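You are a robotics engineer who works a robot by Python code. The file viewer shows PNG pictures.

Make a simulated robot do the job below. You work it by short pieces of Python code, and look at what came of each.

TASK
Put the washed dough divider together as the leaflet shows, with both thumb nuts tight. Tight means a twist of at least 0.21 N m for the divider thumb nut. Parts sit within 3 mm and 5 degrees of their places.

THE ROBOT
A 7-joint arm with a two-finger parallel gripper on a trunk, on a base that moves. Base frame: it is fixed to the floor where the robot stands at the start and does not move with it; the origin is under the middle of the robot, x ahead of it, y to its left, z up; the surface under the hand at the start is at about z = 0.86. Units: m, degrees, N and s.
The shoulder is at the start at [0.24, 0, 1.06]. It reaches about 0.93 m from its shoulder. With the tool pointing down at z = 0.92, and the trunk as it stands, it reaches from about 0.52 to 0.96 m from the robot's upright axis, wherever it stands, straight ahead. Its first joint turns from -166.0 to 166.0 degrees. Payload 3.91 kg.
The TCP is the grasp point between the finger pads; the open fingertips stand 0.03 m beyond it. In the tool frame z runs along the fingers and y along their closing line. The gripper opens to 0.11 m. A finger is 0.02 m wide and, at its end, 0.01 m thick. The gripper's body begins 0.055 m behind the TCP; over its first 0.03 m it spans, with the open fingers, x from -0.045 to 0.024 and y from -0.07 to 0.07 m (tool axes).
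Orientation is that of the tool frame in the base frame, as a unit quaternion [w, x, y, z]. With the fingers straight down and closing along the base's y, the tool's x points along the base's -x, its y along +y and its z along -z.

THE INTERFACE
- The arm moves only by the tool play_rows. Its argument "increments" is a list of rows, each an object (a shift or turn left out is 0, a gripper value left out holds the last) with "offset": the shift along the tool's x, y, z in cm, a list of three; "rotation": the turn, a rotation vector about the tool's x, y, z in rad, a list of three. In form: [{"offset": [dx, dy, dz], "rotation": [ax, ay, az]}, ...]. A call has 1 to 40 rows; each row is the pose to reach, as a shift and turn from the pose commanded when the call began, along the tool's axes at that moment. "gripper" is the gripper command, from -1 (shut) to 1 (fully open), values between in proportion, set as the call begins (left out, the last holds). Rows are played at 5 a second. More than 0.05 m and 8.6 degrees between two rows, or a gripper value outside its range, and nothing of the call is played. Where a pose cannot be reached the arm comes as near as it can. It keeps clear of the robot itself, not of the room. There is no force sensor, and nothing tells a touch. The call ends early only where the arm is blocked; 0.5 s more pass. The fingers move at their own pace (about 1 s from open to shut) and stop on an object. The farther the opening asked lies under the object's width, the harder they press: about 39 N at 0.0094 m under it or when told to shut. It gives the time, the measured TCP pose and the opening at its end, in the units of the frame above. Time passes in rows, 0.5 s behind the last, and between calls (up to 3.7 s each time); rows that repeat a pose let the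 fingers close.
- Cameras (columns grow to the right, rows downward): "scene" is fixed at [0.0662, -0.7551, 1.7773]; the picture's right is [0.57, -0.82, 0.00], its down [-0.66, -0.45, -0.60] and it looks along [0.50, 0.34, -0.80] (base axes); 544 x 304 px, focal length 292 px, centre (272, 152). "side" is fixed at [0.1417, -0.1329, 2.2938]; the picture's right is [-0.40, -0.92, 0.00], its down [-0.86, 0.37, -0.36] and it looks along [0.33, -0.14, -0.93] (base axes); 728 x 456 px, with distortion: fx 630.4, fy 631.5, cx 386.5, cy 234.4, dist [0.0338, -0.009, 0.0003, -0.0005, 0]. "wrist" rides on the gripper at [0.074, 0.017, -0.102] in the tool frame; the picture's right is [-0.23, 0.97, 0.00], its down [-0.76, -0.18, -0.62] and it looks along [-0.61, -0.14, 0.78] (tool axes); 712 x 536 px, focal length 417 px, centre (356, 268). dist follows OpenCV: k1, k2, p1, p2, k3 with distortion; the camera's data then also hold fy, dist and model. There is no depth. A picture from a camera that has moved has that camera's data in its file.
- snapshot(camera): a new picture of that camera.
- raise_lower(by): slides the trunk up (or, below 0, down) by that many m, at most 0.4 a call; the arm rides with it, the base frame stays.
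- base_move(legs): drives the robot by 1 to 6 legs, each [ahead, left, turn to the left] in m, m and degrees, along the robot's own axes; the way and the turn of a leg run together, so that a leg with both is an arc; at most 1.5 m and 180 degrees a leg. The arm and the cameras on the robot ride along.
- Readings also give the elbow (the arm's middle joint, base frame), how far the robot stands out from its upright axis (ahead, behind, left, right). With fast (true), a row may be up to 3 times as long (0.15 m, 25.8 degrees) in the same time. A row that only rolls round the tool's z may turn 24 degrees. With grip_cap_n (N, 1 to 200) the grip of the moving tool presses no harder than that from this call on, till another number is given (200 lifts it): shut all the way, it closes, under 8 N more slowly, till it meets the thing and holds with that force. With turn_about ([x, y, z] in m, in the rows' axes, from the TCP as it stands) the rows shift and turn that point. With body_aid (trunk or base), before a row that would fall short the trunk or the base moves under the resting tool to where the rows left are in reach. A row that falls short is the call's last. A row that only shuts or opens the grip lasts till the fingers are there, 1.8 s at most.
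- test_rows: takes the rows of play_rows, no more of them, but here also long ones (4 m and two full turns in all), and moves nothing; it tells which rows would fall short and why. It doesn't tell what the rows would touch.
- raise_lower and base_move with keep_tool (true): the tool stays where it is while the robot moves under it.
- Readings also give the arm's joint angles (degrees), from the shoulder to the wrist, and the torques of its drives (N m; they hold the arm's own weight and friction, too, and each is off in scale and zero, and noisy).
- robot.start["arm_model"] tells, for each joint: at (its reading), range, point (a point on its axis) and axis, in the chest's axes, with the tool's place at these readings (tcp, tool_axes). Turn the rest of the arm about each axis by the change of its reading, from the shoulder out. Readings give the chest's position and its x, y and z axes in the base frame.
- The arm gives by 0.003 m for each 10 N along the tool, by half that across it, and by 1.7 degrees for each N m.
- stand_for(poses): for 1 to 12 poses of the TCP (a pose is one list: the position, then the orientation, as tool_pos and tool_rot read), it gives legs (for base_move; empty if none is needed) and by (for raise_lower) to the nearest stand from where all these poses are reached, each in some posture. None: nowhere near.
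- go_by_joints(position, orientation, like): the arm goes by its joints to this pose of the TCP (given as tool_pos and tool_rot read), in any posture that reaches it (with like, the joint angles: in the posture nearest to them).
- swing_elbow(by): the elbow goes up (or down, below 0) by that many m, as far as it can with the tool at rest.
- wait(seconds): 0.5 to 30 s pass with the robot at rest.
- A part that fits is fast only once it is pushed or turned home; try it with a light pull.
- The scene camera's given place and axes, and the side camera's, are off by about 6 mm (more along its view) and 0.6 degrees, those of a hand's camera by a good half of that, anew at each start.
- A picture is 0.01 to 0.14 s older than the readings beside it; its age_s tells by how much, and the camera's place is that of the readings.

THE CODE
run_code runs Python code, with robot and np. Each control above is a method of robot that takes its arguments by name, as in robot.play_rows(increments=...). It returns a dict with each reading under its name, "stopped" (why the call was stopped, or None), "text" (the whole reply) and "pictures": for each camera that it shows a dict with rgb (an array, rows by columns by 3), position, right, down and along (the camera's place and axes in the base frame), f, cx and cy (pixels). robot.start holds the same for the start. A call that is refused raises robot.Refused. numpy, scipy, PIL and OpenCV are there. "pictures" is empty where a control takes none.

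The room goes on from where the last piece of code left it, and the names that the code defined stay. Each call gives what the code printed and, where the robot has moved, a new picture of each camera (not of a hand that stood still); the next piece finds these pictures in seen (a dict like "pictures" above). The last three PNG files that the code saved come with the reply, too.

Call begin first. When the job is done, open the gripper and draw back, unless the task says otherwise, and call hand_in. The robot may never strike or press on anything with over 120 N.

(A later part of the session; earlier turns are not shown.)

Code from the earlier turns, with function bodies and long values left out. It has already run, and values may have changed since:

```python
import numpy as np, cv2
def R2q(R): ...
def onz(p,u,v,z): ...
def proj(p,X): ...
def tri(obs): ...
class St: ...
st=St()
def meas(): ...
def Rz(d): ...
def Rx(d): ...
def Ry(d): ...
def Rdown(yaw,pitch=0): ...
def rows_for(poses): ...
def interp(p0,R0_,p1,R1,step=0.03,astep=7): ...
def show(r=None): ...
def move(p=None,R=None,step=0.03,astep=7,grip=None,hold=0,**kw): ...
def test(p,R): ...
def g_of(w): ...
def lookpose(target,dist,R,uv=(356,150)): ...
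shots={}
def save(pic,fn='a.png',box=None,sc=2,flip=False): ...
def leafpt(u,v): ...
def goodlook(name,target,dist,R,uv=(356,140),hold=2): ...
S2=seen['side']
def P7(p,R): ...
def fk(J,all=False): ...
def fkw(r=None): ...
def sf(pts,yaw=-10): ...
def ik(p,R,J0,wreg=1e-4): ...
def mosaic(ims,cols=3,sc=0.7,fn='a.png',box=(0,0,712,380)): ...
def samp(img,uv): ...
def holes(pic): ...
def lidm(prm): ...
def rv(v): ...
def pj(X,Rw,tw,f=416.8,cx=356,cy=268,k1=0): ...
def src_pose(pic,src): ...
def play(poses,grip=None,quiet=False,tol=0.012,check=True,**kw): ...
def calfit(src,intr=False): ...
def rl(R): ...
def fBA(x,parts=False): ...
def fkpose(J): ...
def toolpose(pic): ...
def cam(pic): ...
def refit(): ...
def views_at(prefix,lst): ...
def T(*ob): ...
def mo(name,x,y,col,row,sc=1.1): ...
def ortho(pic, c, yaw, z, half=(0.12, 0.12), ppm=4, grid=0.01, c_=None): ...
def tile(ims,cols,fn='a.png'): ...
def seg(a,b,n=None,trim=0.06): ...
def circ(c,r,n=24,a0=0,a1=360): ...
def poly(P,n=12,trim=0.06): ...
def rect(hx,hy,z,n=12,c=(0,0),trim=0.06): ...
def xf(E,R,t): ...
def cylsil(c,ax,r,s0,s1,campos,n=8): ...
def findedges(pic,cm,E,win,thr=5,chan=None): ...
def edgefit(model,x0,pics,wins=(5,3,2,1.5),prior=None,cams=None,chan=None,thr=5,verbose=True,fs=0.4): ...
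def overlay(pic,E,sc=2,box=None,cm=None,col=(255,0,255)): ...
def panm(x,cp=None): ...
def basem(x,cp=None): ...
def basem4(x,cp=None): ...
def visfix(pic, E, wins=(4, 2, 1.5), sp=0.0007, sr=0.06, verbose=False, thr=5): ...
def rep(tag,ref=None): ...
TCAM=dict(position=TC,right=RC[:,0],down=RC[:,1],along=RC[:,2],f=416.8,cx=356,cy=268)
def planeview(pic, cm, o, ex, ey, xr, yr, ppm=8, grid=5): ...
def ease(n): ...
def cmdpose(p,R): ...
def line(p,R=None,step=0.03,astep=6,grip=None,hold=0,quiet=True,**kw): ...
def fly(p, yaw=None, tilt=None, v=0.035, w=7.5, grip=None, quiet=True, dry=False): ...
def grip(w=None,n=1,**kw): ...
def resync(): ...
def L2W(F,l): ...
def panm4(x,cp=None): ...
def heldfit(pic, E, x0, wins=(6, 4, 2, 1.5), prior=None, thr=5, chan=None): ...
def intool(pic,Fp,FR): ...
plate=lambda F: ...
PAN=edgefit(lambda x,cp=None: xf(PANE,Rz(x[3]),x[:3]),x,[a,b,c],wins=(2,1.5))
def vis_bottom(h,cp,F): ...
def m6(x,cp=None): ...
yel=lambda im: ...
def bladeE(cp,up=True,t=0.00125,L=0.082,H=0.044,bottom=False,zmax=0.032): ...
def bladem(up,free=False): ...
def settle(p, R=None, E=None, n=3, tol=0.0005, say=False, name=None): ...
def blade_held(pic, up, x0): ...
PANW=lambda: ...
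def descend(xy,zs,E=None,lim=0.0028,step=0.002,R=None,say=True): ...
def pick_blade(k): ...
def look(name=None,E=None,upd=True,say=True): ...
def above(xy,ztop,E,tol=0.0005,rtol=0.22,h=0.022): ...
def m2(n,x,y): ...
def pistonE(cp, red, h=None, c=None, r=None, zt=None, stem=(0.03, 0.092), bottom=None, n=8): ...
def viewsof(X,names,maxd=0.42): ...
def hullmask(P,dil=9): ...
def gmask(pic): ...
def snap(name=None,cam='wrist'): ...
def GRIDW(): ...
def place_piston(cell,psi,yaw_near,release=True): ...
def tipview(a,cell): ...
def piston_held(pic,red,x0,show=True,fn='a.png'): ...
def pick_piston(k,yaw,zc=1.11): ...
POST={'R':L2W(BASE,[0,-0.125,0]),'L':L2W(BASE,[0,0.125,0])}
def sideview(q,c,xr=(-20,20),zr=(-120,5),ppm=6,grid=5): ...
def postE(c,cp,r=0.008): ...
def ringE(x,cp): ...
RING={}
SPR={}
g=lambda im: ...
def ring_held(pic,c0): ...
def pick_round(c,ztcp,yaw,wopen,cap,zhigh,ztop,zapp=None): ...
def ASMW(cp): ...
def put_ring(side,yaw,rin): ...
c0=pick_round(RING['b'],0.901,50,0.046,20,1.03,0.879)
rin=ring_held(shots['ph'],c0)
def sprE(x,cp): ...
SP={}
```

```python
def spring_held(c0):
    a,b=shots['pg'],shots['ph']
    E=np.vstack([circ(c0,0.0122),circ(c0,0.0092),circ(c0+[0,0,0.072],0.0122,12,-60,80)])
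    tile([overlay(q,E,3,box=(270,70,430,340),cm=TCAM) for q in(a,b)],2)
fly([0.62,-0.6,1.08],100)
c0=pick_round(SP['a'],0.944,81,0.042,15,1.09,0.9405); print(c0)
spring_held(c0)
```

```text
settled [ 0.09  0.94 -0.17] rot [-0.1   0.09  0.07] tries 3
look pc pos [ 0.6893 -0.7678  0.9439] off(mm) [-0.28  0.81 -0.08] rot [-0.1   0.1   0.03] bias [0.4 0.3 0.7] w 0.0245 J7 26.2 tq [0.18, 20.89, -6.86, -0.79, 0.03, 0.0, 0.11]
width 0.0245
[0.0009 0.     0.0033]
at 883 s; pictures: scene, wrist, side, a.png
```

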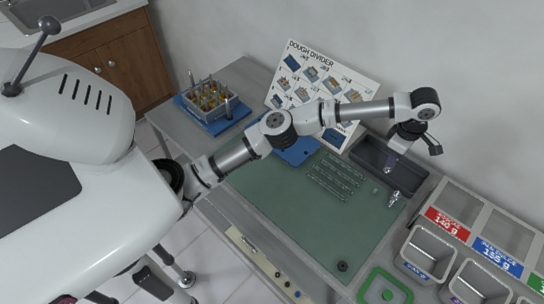

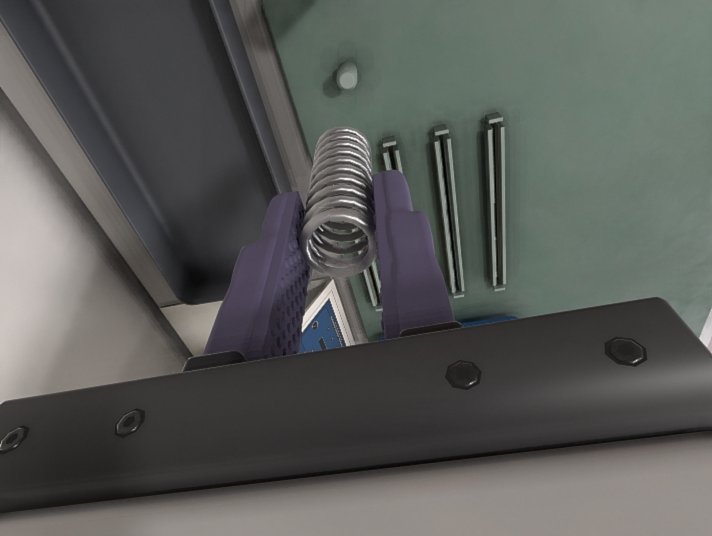

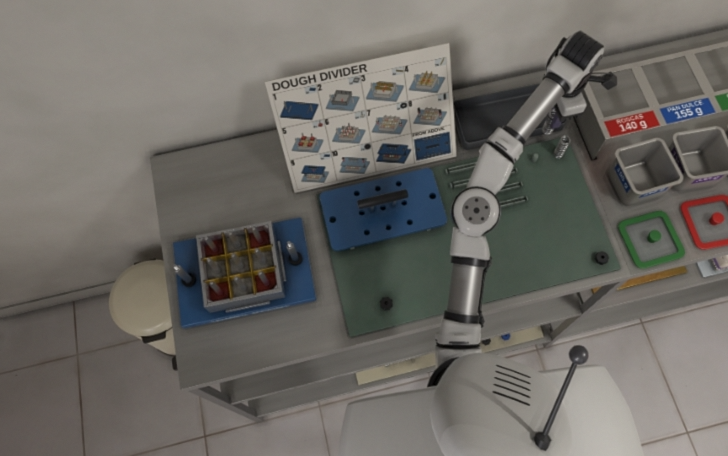

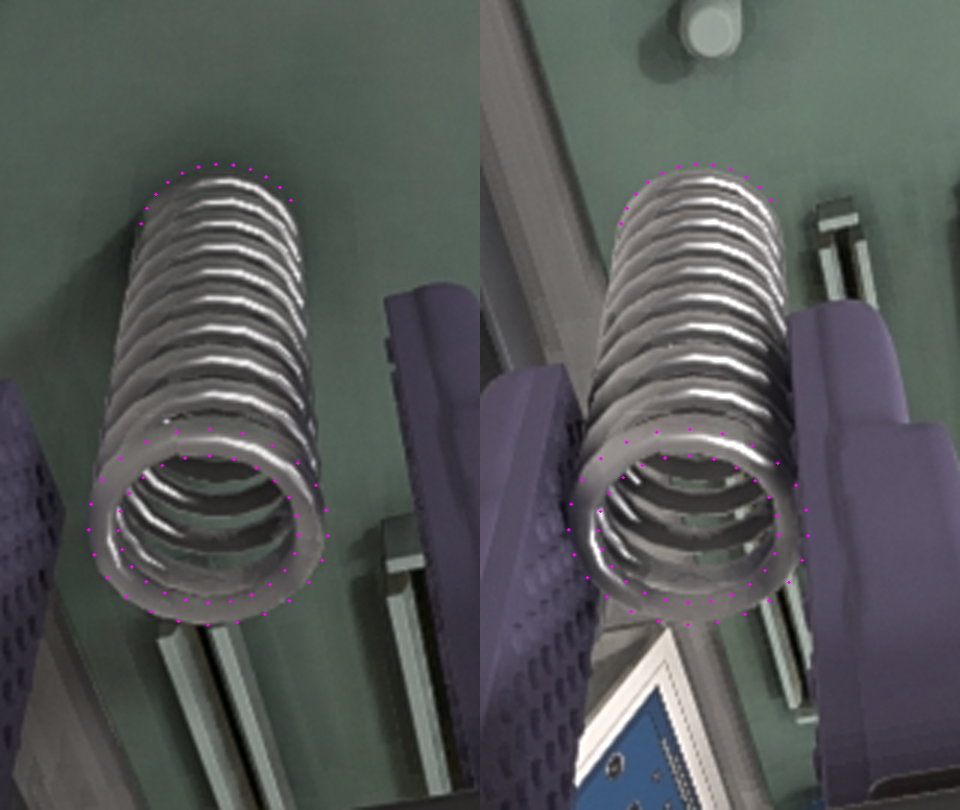

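```python
def put_spring(side,yaw,c0):
    P=POST[side]; R=Rdown(yaw); xy=(P-R@[c0[0],c0[1],0])[:2]; d=c0[2]+0.0725
    st.heldmask=hullmask(np.vstack([circ(c0,0.0135)[:,:3],circ(c0+[0,0,0.073],0.0135)[:,:3]]))
    fly([*xy,1.11],yaw); look(E=ASMW,say=False); st.samples=[]
    a=above(xy,0.999+d,ASMW,tol=0.0006,rtol=0.3,h=0.02); st.freeze=True
    ok,a=descend(xy,[0.988+d,0.979+d,0.974+d,0.968+d],ASMW,step=0.003)
    if ok: ok,a=descend(xy,[0.95+d,0.93+d,0.91+d,0.899+d],None,step=0.004)
    if ok:
        ok2,a=descend(xy,[0.894+d,0.892+d,0.890+d],None,lim=0.0018); print('spring foot z',a['pose'][0][2]-d)
        shots['rg']=a; grip(0.042,n=3); st.heldmask=None; look('rr',upd=False,say=False)
        fly([*xy,1.06],v=0.02); look('ro',E=ASMW,say=False)
    st.freeze=False; return ok
fly([0.62,-0.6,1.11],80); fly([0.62,-0.3,1.11],80)
print(put_spring('R',78.7,np.array([0.0007,0,0.0035])))
tile([cv2.resize(shots[n]['rgb'][40:380,200:520],None,fx=1.7,fy=1.7) for n in('rg','rr','ro')],3,'b.png')
```

```text
settled [-0.31  0.28 -0.44] rot [0.12 0.21 0.12] tries 3
bias [-0.3618  0.96   -0.5304] [0.6299 0.5405 0.5322]
 z 1.0640 off [0.2 1.3 1.2] rot [0.21 0.2  0.13] w 0.0244 tq [-0.17, 14.83, -7.98, -2.26, 0.04, -0.01, 0.16]
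 z 1.0550 off [-0.3  0.9  0.7] rot [0.18 0.2  0.13] w 0.0244 tq [-0.07, 15.21, -7.98, -2.35, 0.0, 0.02, 0.12]
 z 1.0500 off [-0.3  0.7 -0.4] rot [0.17 0.24 0.14] w 0.0244 tq [-0.07, 14.9, -7.97, -2.04, 0.07, -0.04, 0.11]
 z 1.0440 off [-0.   0.7 -0.4] rot [0.19 0.21 0.19] w 0.0244 tq [0.11, 15.07, -8.33, -2.29, 0.05, -0.06, 0.1]
 z 1.0260 off [-0.5 -0.1  0. ] rot [0.25 0.27 0.16] w 0.0244 tq [-0.29, 14.58, -8.08, -1.95, 0.1, -0.04, 0.13]
 z 1.0060 off [ 0.5 -0.5  0.9] rot [0.23 0.3  0.13] w 0.0244 tq [-0.2, 15.26, -8.61, -1.85, 0.03, -0.05, 0.08]
 z 0.9860 off [-1.1  0.1 -0.5] rot [0.26 0.2  0.17] w 0.0244 tq [0.54, 14.94, -8.4, -2.29, 0.04, -0.02, 0.11]
 z 0.9750 off [-1.4 -0.2  0.3] rot [0.21 0.13 0.15] w 0.0244 tq [0.21, 14.61, -7.64, -1.25, -0.42, 0.68, 0.13]
 z 0.9700 off [-0.2  0.1  0.4] rot [0.21 0.28 0.14] w 0.0244 tq [0.6, 14.51, -7.6, -1.86, -0.02, 0.01, 0.15]
 z 0.9680 off [-0.2 -0.1  2.1] rot [0.27 0.25 0.14] w 0.0244 tq [0.81, 12.97, -5.95, -1.01, 0.01, -0.46, 0.05]
CONTACT at [ 0.6756 -0.1216  0.9701]
spring foot z 0.8941016590092233
True
at 907 s; pictures: scene, wrist, side, b.png
```

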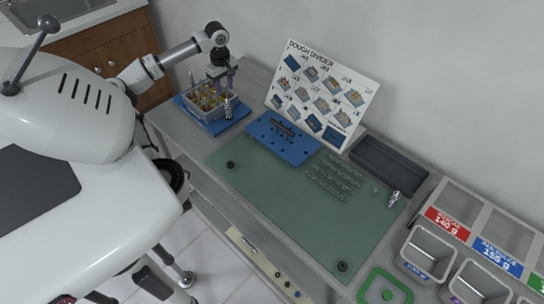

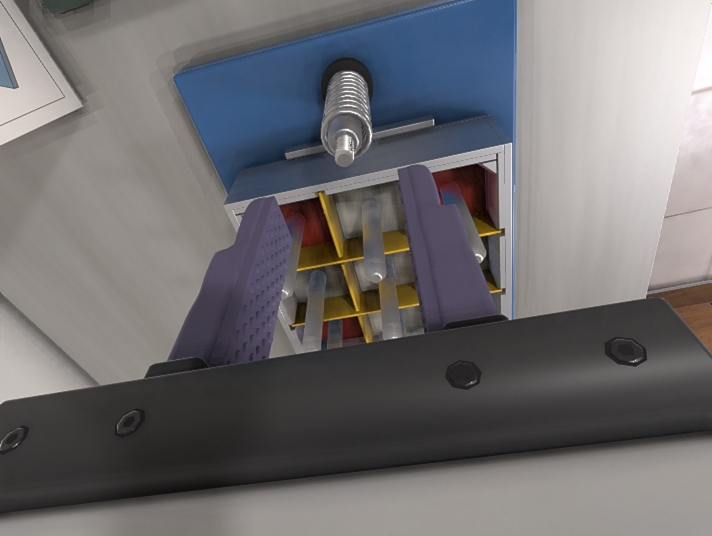

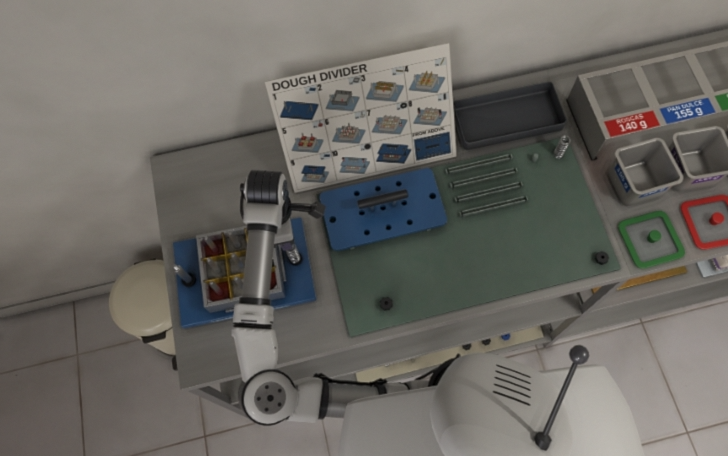

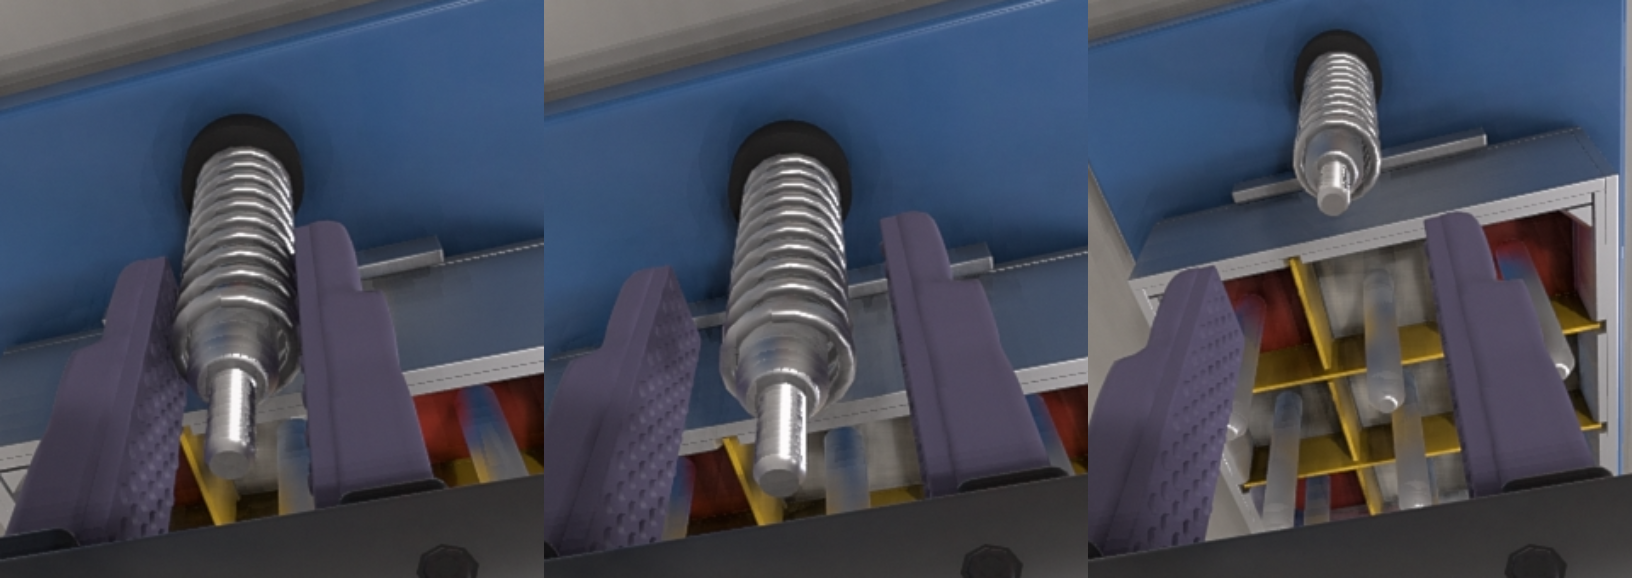

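```python
def studE(c,cp): return cylsil([c[0],c[1],0.8833],[0,0,1],0.004,0.098,0.108,cp,5)
def ASMW(cp): return np.vstack([PANW(),studE(POST['R'],cp),postE(POST['L'],cp)])
fly([0.62,-0.25,1.08],120); fly([0.60,-0.6,1.08],200); fly([0.66,-0.79,1.06],255)
c0=pick_round(SP['b'],0.944,258,0.042,15,1.06,0.9405); print(c0)
spring_held(c0)
```

```text
settled [ 0.4   0.41 -0.75] rot [ 0.19 -0.01  0.18] tries 3
look pc pos [ 0.6798 -0.8322  0.9433] off(mm) [ 1.    0.23 -0.65] rot [0.17 0.04 0.18] bias [ 0.9 -0.5 -0.2] w 0.0247 J7 -144.7 tq [0.16, 22.71, -4.83, -1.9, 0.05, 0.03, 0.1]
Traceback (most recent call last):
  File "code73", line 5, in <module>
    c0=pick_round(SP['b'],0.944,258,0.042,15,1.06,0.9405); print(c0)
  File "code67", line 21, in pick_round
    line([c[0],c[1],ztcp+0.012],step=0.004); fly([c[0],c[1],zhigh],v=0.03); look('ph',say=False); print('width',st.r['width'])
                                             ~~~^^^^^^^^^^^^^^^^^^^^^^^^^^
  File "code29", line 18, in fly
    r=play(ps,grip,quiet=quiet); st.dp,st.dR,st.yaw=p,Rdown(yaw)@rv(t1),yaw
  File "code17", line 10, in play
    if not t.startswith('every row is in reach'): raise RuntimeError('not in reach: '+t)
                                                  ^^^^^^^^^^^^^^^^^^^^^^^^^^^^^^^^^^^^^^
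RuntimeError: not in reach: would fall short: row 5, 6 (row 5: the arm is stretched; short by 0.005 m and 0.0 degrees; the last pose is in reach with the trunk moved by 0.05 m; with body_aid the robot looks for a place from which the rows are in reach)
at 927 s; pictures: scene, wrist, side
```

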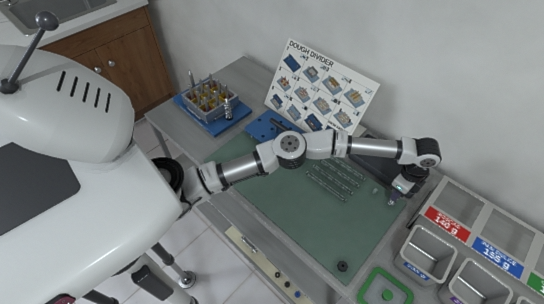

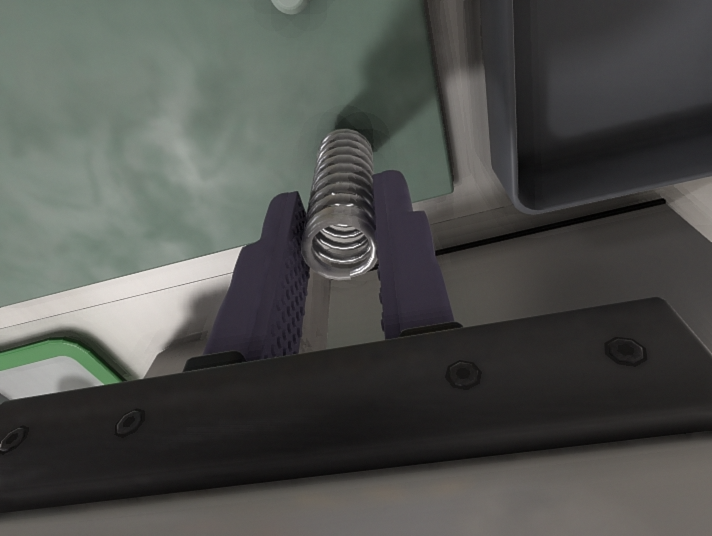

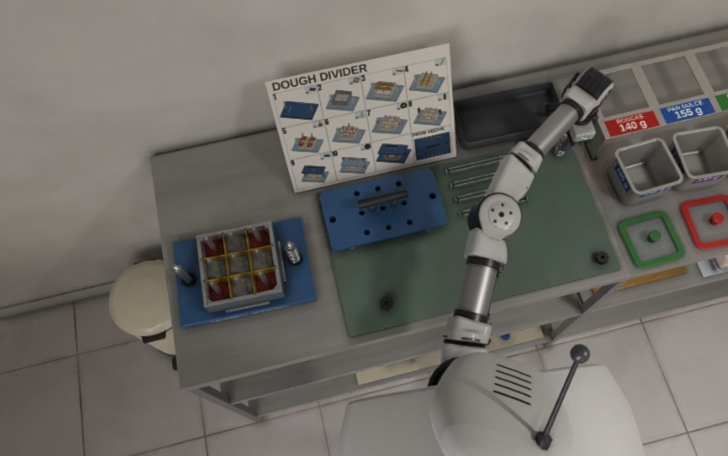

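```python
c=SP['b']; p,R=shots['pg']['pose']; c0=R.T@(np.array([c[0],c[1],0.9405])-p); c0[1]=0; print(c0)
fly([c[0],c[1],1.02],v=0.02); fly([0.62,-0.72,1.08]); look('ph'); spring_held(c0)
```

```text
[-0.0005  0.      0.0027]
look ph pos [ 0.6181 -0.7197  1.0817] off(mm) [-1.86  0.3   1.73] rot [ 0.1   0.04 -0.29] bias [-0.9 -0.2  1.6] w 0.0247 J7 -159.4 tq [0.69, 17.39, -6.74, -3.51, 0.01, 0.11, 0.16]
at 930 s; pictures: scene, wrist, side, a.png
```

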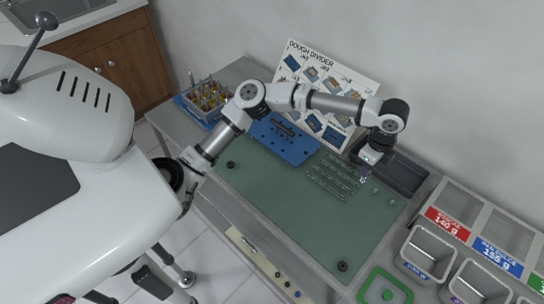

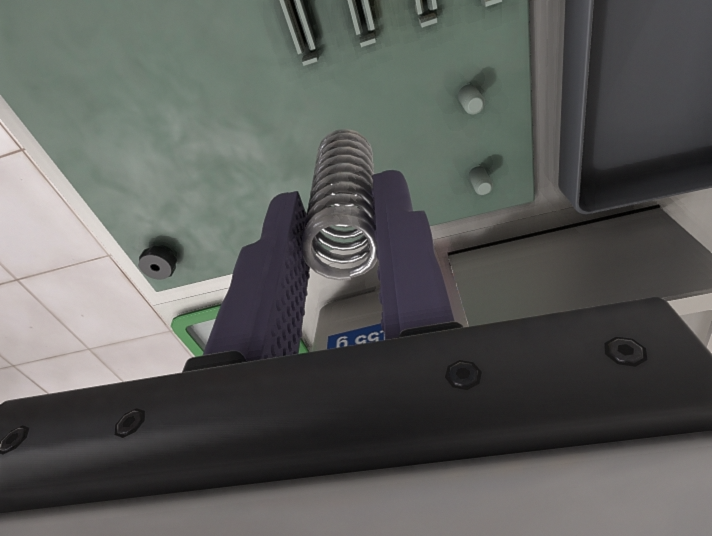

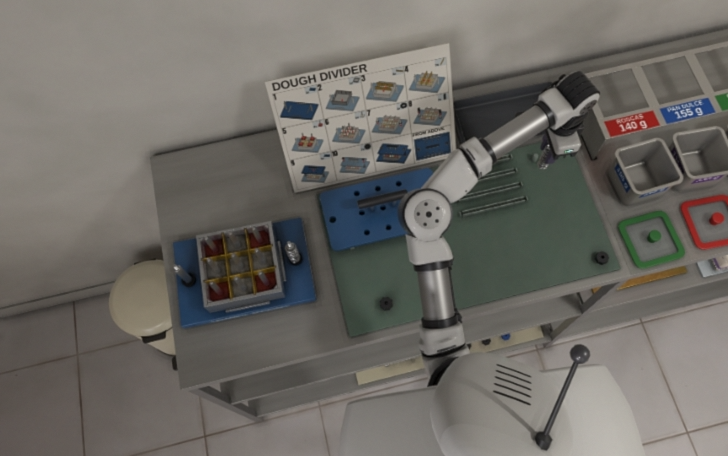

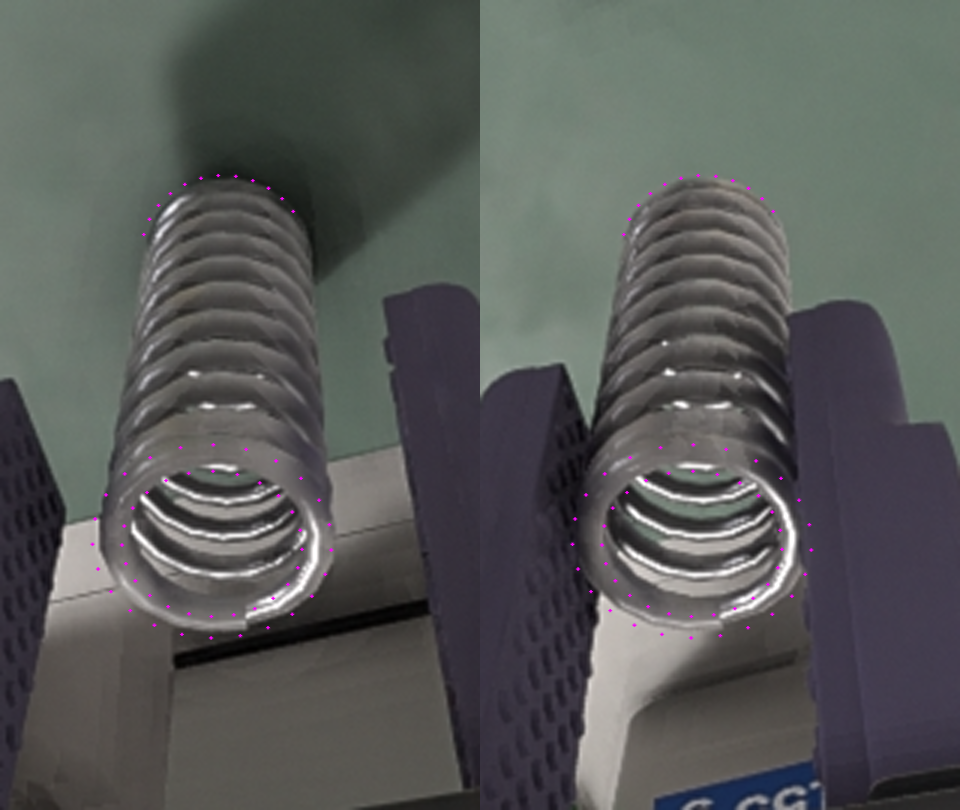

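```python
fly([0.60,-0.6,1.10],220); fly([0.62,-0.3,1.11],220); fly([0.68,0.0,1.11],245)
print(put_spring('L',258.7,np.array([-0.0002,0.0002,0.003])))
tile([cv2.resize(shots[n]['rgb'][40:380,200:520],None,fx=1.7,fy=1.7) for n in('rg','rr','ro')],3,'b.png')
```

```text
settled [-0.04  0.96 -0.96] rot [-0.03 -0.04  0.02] tries 3
bias [-1.3311  0.8689 -0.4703] [0.1732 0.6684 0.469 ]
 z 1.0635 off [-0.3 -0.2  0.1] rot [-0.02 -0.02  0.05] w 0.0247 tq [0.74, 21.39, -5.5, -1.21, -0.08, 0.07, 0.11]
 z 1.0545 off [-0.1 -0.3 -1.3] rot [-0.01 -0.06  0.05] w 0.0247 tq [-0.02, 21.98, -5.72, -0.96, 0.03, 0.01, 0.1]
 z 1.0495 off [ 0.2  0.1 -0.1] rot [-0.01 -0.08  0.1 ] w 0.0247 tq [-0.11, 21.73, -5.87, -0.64, -0.05, -0.06, 0.07]
 z 1.0435 off [0.5 0.6 0.1] rot [-0.   -0.05  0.08] w 0.0247 tq [-0.06, 21.59, -6.22, -0.47, -0.05, -0.06, 0.07]
 z 1.0255 off [ 1.1 -1.5 -1.8] rot [-0.08 -0.05  0.12] w 0.0247 tq [-0.21, 21.18, -5.79, -0.7, -0.04, -0.12, 0.16]
 z 1.0055 off [ 1.2 -0.6 -1.8] rot [-0.11 -0.09  0.04] w 0.0247 tq [-0.14, 21.58, -6.28, -0.59, 0.07, 0.0, 0.03]
 z 0.9855 off [-0.5 -0.9 -2. ] rot [-0.01 -0.14  0.08] w 0.0247 tq [0.21, 21.11, -6.43, -1.08, -0.08, 0.2, 0.18]
 z 0.9745 off [-0.3 -1.1 -2.8] rot [-0.05 -0.06  0.03] w 0.0247 tq [0.44, 21.29, -6.38, -1.0, -0.01, 0.02, 0.11]
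 z 0.9695 off [-0.9 -0.6  1.1] rot [ 0.08 -0.12  0.04] w 0.0247 tq [-0.07, 18.73, -5.76, -0.4, -0.16, 0.06, 0.14]
 z 0.9675 off [-0.9 -0.7  2.9] rot [ 0.1  -0.08  0.14] w 0.0247 tq [1.32, 16.15, -4.51, -0.32, -0.38, 0.04, 0.11]
CONTACT at [0.7235 0.1227 0.9704]
spring foot z 0.8948712539131881
True
at 957 s; pictures: scene, wrist, side, b.png
```

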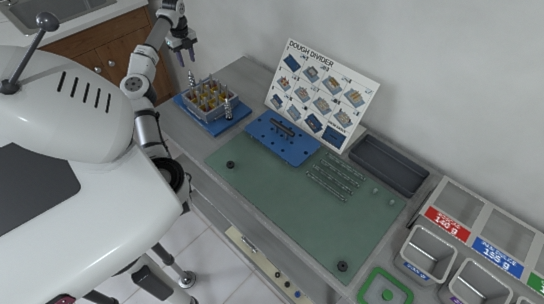

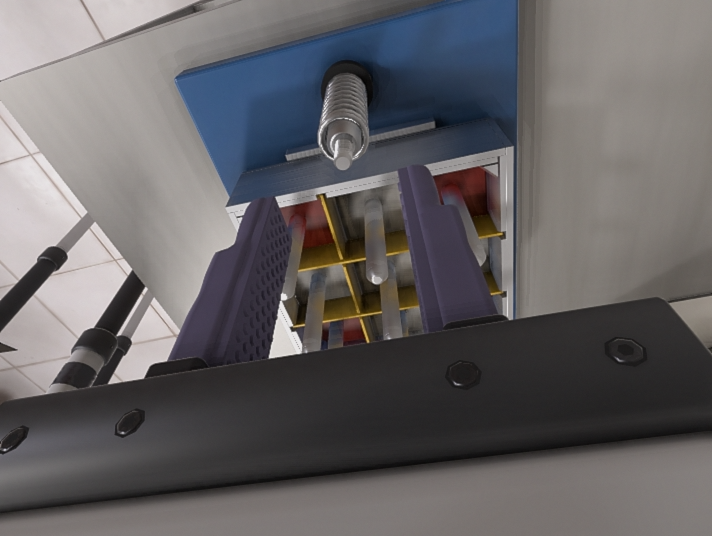

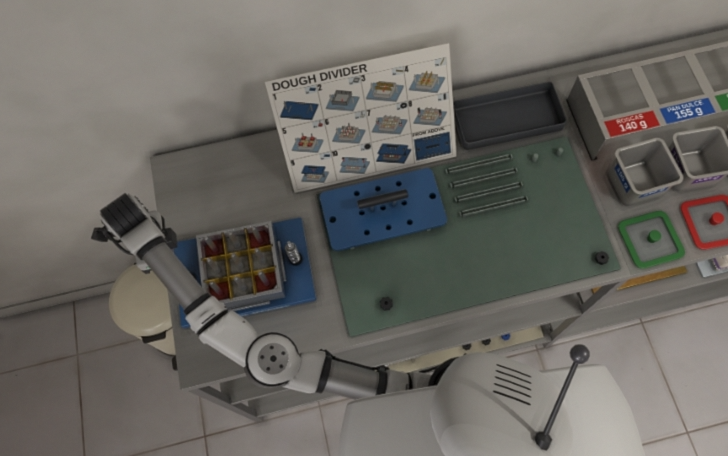

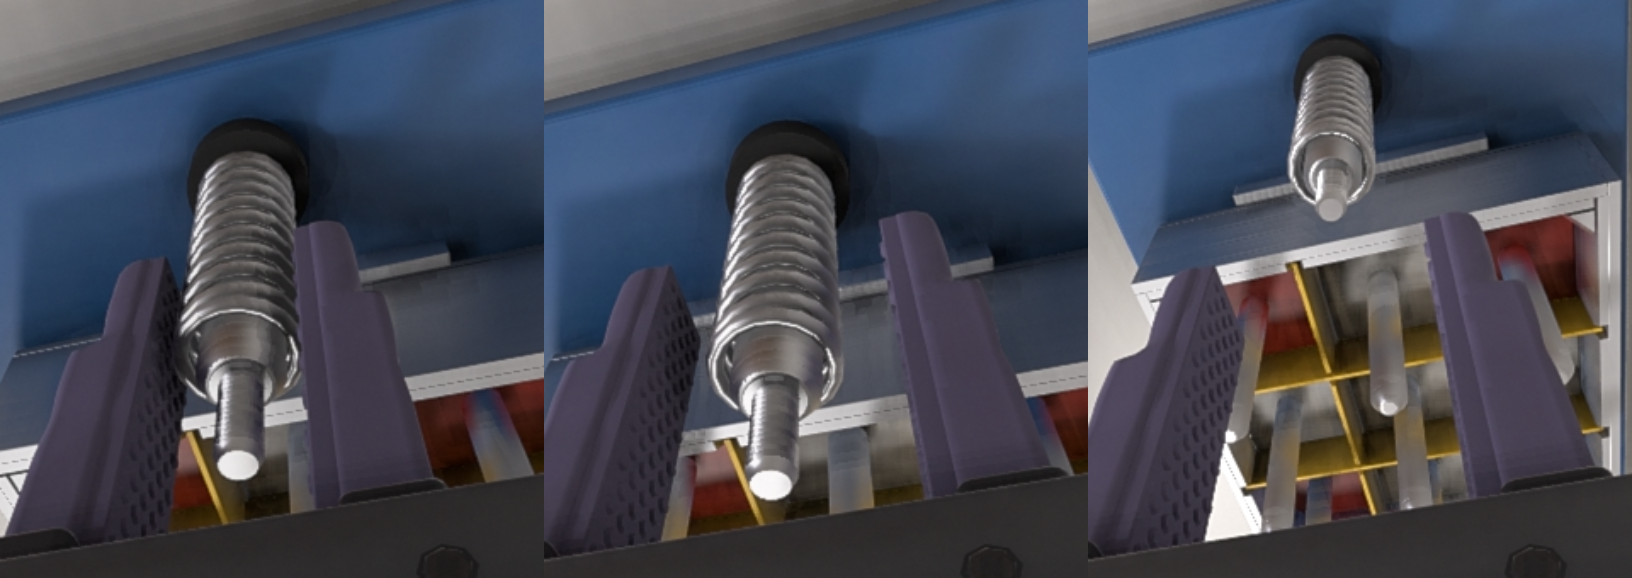

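```python
LIDF=np.array([0.7119,-0.3622,0.8927,-9.12])
def lidholes(r1=0.007,r2=0.009,n=16): return np.vstack([circ((i*0.053,j*0.053,0),r1,n) for i in(-1,0,1) for j in(-1,0,1)]+[circ((0,s*0.125,0),r2,n) for s in(1,-1)])
cv_=[shots['cal%d'%i] for i in(0,1,2,4,5,6,7,8,9,11,13,24,25)]
x=edgefit(lambda x,cp: xf(np.vstack([lidholes(x[4],x[5]),rect(x[6],x[7],0,24,trim=0.12)]),Rz(x[3]),x[:3]),[*LIDF,0.007,0.009,0.076,0.147],cv_,wins=(5,3,2,1.5)); lidd=x[4:]
def hE(x,cp):
    c=L2W(LIDF,[x[0],0,x[1]]); return cylsil(c,Rz(LIDF[3])@[0,1,0],x[2],-0.045,0.045,cp,14)
print(T(('cal0',245,155),('cal1',243,215),('cal24',315,195))); 
xh_=edgefit(hE,[0,0.045,0.01],cv_,wins=(8,5,3,2,1.5))
q=shots['cal4']
tile([planeview(q,cam(q),LIDF[:3],Rz(LIDF[3])@[0,-1,0],[0,0,-1],(-80,80),(-65,10),6),planeview(shots['nv3'],cam(shots['nv3']),L2W(LIDF,[-lidd[2],0,0]),Rz(LIDF[3])@[0,-1,0],[0,0,-1],(0,160),(-10,40),6)],1)
```

```text
n 2733 med 0.27 x [ 0.7121 -0.3622  0.8925 -9.1084  0.0073  0.0087  0.0778  0.1425]
(array([ 0.6919, -0.3965,  0.9604]), [[48.8, 4.8], [28.2, -15.9], [-66.3, 35.2]])
n 360 med 0.32 x [0.0001 0.0496 0.0105]
at 957 s; pictures: a.png
```

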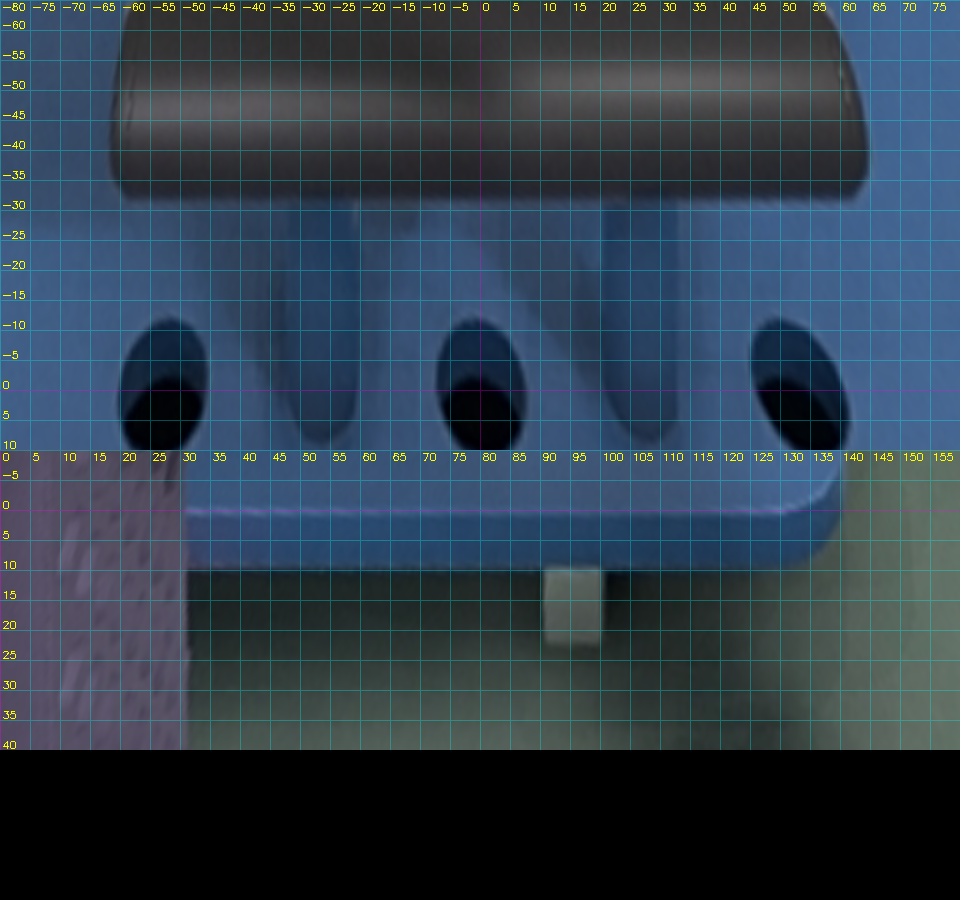

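```python
LIDF=np.array([0.7120,-0.3622,0.8926,-9.11])
LIDE=np.vstack([lidholes(0.0073,0.0087,20),rect(0.0778,0.1425,0,40,trim=0.1)])
LIDW=xf(LIDE,Rz(LIDF[3]),LIDF[:3])
def lid_held(pic,x0,wins=(6,4,2,1.5),show=True):
    # mask the handle
    R0_=rv(x0[3:]); hp=np.array([[sx*0.012,sy*0.062,0.05+sz*0.012] for sx in(1,-1) for sy in(1,-1) for sz in(1,-1)]+[[0,0.03,0],[0,-0.03,0]])
    pic=dict(pic,hm=hullmask(hp@R0_.T+x0[:3],5))
    def m(y,cp=None):
        D=rv(y[3:6]); R=D@R0_; t=D@(x0[:3]-[0,0,0.01])+[0,0,0.01]+y[:3]; return xf(LIDE,R,t),R,t
    y=edgefit(lambda y,cp=None:m(y)[0],np.zeros(6),[pic],wins,prior=lambda y:np.r_[y[:3]*300,y[3:]*10],cams=[TCAM],verbose=False)
    E,R,t=m(y); q,n,ok=findedges(pic,TCAM,E,2); res=np.abs(((proj(TCAM,E[:,:3])-q)*n).sum(1))[ok]
    print('lid in hand: shift',np.round(y[:3]*1000,2),'rot',np.round(np.degrees(y[3:]),2),'centre',np.round(t*1000,2),'n',ok.sum(),'med',np.round(np.median(res),2))
    if show: tile([overlay(pic,E,2,cm=TCAM)],1)
    return np.r_[t,rl(R)]
fly([0.68,0.0,1.10],200); fly([0.68,-0.25,1.09],100)
c=LIDF[:2]; yaw=LIDF[3]+90
fly([*c,1.04],yaw,grip=g_of(0.045)); look(E=LIDW)
a=above(c,0.975,LIDW,tol=0.002,h=0.03)
st.freeze=True; line([*c,0.9525],step=0.005); a=settle([*c,0.9525],E=None,name='lg',tol=0.0007); st.freeze=False
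x0=intool(a,LIDF[:3],Rz(LIDF[3])); print(x0); x0=lid_held(a,x0,show=False)
grip(None,n=2,grip_cap_n=200); st.r=robot.wait(seconds=2.0); a=look('lc',upd=False)
line([*c,0.965],step=0.002,hold=3); a=look('l1',upd=False); x1=lid_held(a,x0)
```

```text
look None pos [ 0.7106 -0.3613  1.0411] off(mm) [-1.37  0.85  1.15] rot [-0.1   0.14  0.41] bias [-2.6  1.7  0.6] w 0.0446 J7 43.1 tq [0.26, 15.06, -7.87, -2.33, 0.06, -0.1, 0.04]
settled [ 0.29  0.35 -1.  ] rot [ 0.09  0.09 -0.11] tries 1
bias [-0.6525  1.0288  0.061 ] [0.5407 0.2592 0.5554]
settled [-0.11 -1.16 -0.68] rot [ 0.2   0.07 -0.06] tries 3
[-0.001  -0.      0.0592  2.2194 -2.2219 -0.0056]
lid in hand: shift [ 0.05 -0.08  1.4 ] rot [-0.27 -0.26 -0.08] centre [-1.14  0.13 60.62] n 120 med 0.23
look lc pos [ 0.7118 -0.3634  0.9519] off(mm) [-0.16 -1.16 -0.65] rot [ 0.21  0.08 -0.06] bias [-0.5  0.4 -0.5] w 0.0212 J7 41.7 tq [-0.07, 15.53, -8.54, -1.68, 0.12, -0.1, 0.12]
look l1 pos [ 0.7114 -0.3614  0.9639] off(mm) [-0.55  0.8  -1.07] rot [ 0.18  0.09 -0.03] bias [-0.5  0.4 -0.5] w 0.0212 J7 42.0 tq [0.16, 18.89, -12.5, -2.5, 0.01, 0.02, 0.1]
lid in hand: shift [-0.09 -0.13 -0.05] rot [0.24 0.06 0.06] centre [-1.19 -0.21 60.57] n 136 med 0.23
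at 979 s; pictures: scene, wrist, side, a.png
```

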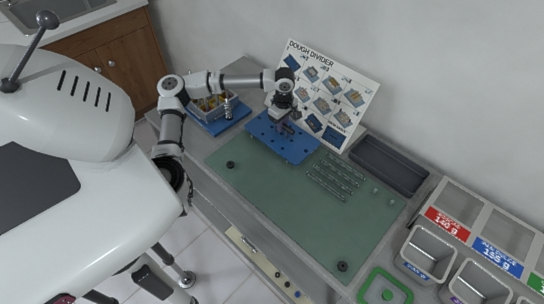

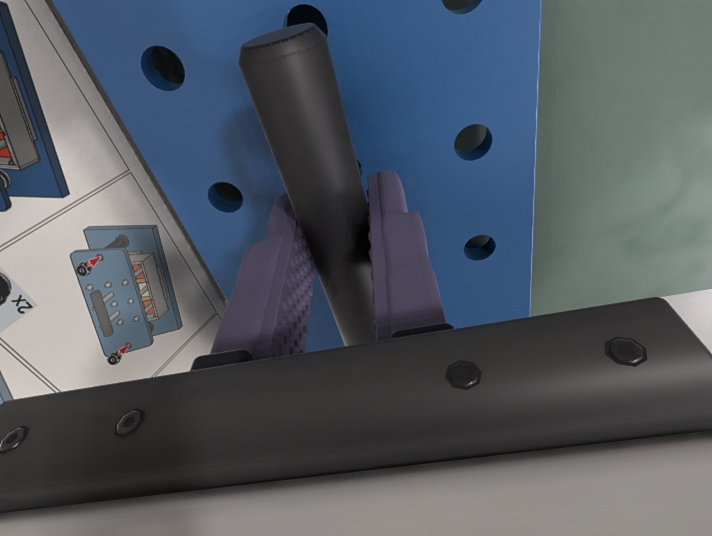

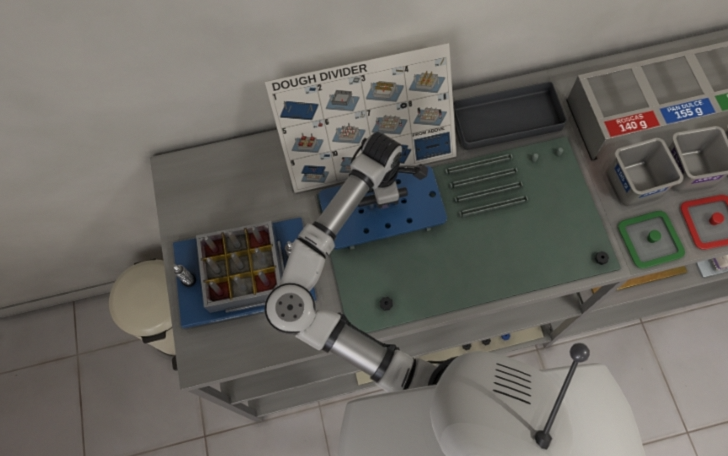

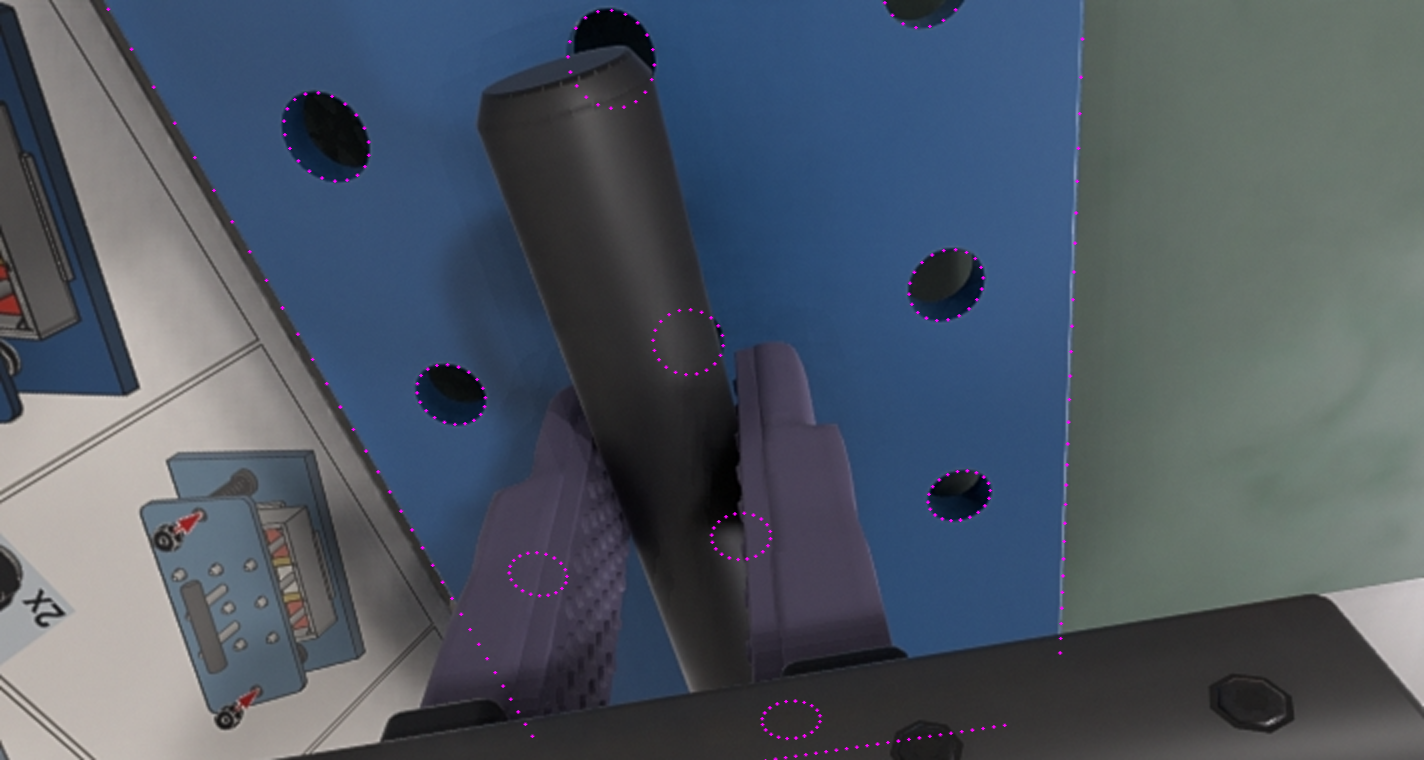

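```python
fly([c[0]-0.02,c[1],1.105],v=0.02); 
def lid_target(xin):
    Rt=Rz(PAN[3])@rv(xin[3:]).T; yaw=np.degrees(np.arctan2(-Rt[1,0],-Rt[0,0])); tilt=rl(Rdown(yaw).T@Rt)
    p=L2W(PAN,[-0.00015,0.0001,0])-Rt@xin[:3]; return p[:2],yaw,tilt,(Rt@xin[:3])[2]
xy,yaw,tilt,dz=lid_target(x1); print(xy,yaw,np.degrees(tilt),dz)
fly([*xy,1.105],yaw,tilt=tilt,v=0.02); a=look('l2'); x2=lid_held(a,x1)
xy,yaw,tilt,dz=lid_target(x2); print(xy,yaw,np.degrees(tilt),dz)
```

```text
[ 0.6999 -0.0006] 78.65369812537004 [-0.0649  0.0184  0.    ] -0.060571724335485855
look l2 pos [ 0.6996 -0.0014  1.1042] off(mm) [-0.36 -0.8  -0.78] rot [0.13 0.29 0.12] bias [-0.8 -0.4 -1.3] w 0.0212 J7 94.6 tq [0.26, 23.61, -11.26, -2.25, -0.03, 0.13, 0.11]
lid in hand: shift [-0.32  0.09  0.42] rot [0.1  0.25 0.14] centre [-1.28 -0.21 61.  ] n 133 med 0.37
[ 0.7   -0.001] 78.79091013263496 [-0.1621 -0.2361 -0.0003] -0.060991929510933504
at 988 s; pictures: scene, wrist, side, a.png
```

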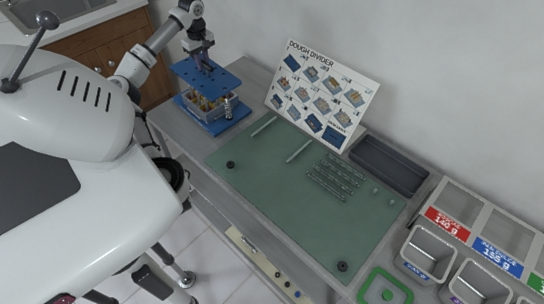

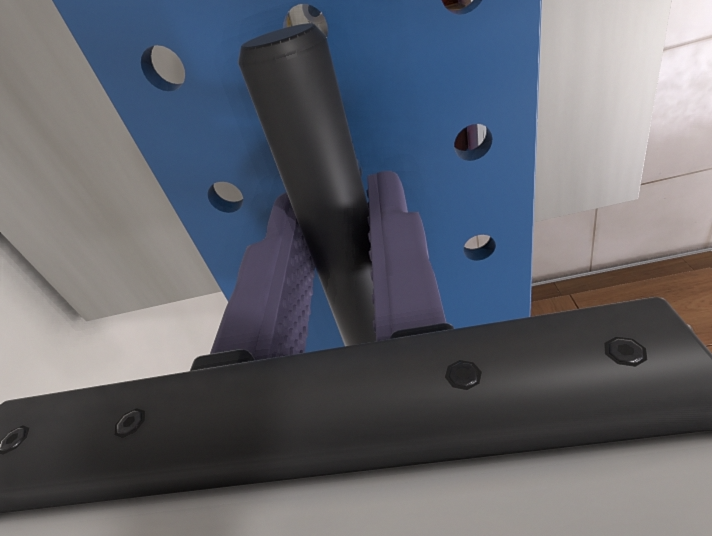

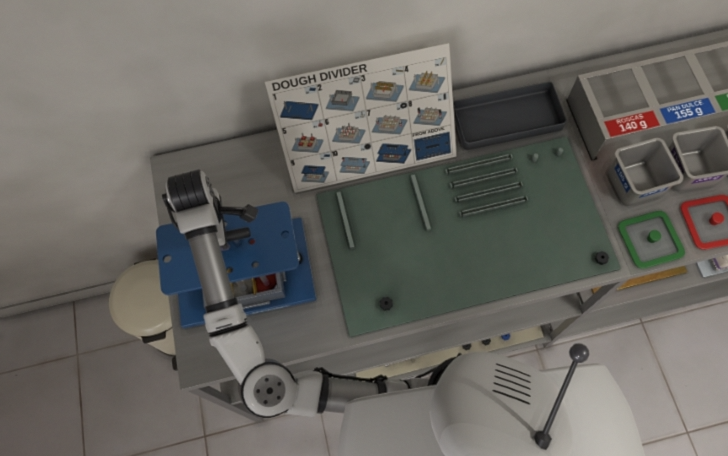

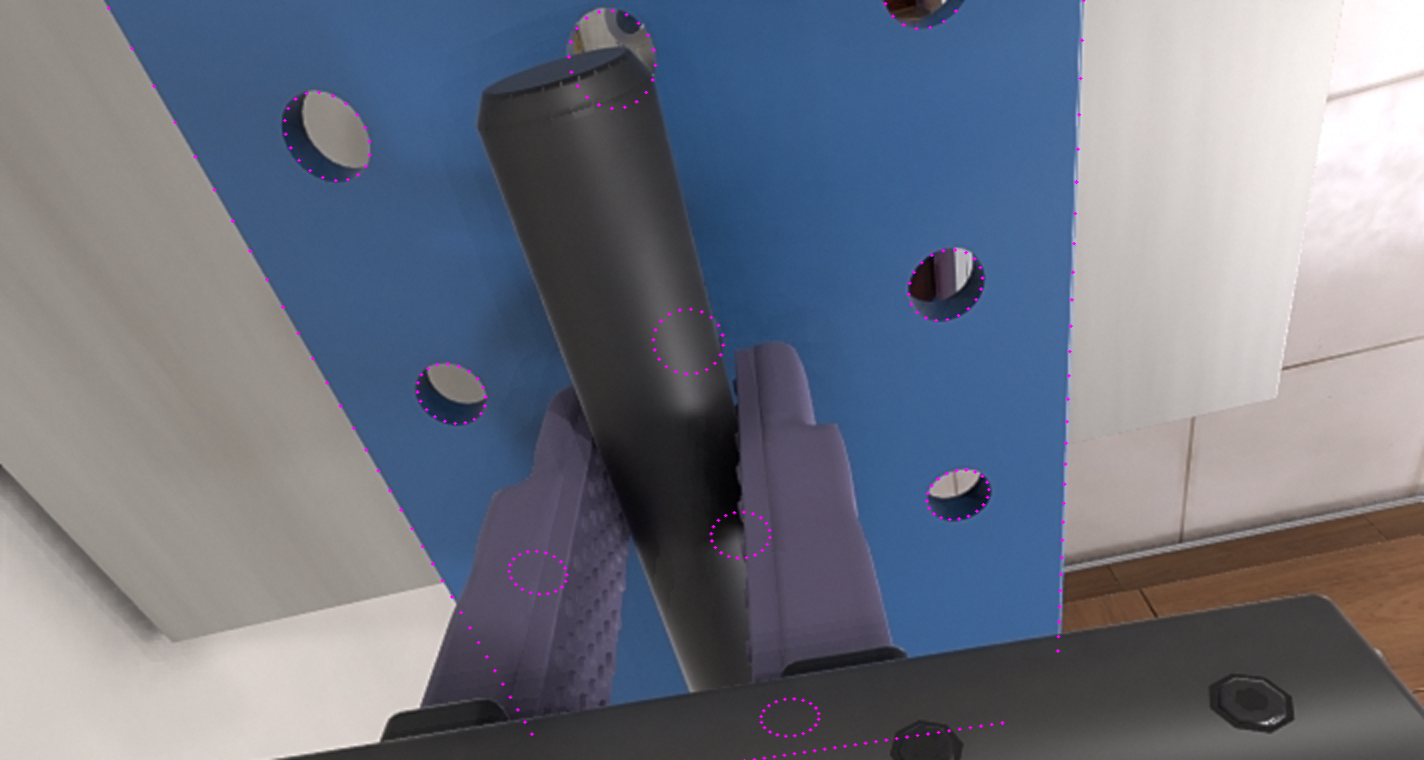

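```python
xy,yaw,tilt,dz=lid_target(x1)
a=above(xy,1.070,None,tol=0.0005,rtol=0.18,h=0.022); st.freeze=True
ok,a=descend(xy,[1.063,1.059,1.056,1.052],None,step=0.0015)
E=np.vstack([circ(L2W(PAN,[i*0.053,j*0.053,0.989-PAN[2]]),0.003,10) for i in(-1,0,1) for j in(-1,0,1)])
tile([overlay(a,E,2.5,box=(100,0,560,290))],1)
```

```text
settled [-0.02  0.38  0.5 ] rot [-0.15  0.08 -0.01] tries 1
bias [-0.6707 -0.2764 -2.1404] [0.3827 0.342  0.4639]
 z 1.0630 off [-0.7  1.  -0.6] rot [-0.11  0.04 -0.03] w 0.0212 tq [-0.39, 22.66, -11.59, -1.92, 0.04, -0.07, 0.08]
 z 1.0590 off [-0.3  1.2 -1.1] rot [-0.12  0.1  -0.02] w 0.0212 tq [0.47, 22.69, -11.67, -1.93, 0.01, 0.02, 0.11]
 z 1.0560 off [-0.8  1.1 -0.6] rot [-0.12  0.1  -0.05] w 0.0212 tq [0.19, 22.91, -11.7, -2.0, -0.03, 0.04, 0.14]
 z 1.0520 off [ 0.1  0.9 -0.1] rot [-0.18  0.07 -0.03] w 0.0212 tq [0.44, 22.35, -11.75, -1.91, 0.06, -0.01, 0.04]
at 998 s; pictures: scene, wrist, side, a.png
```

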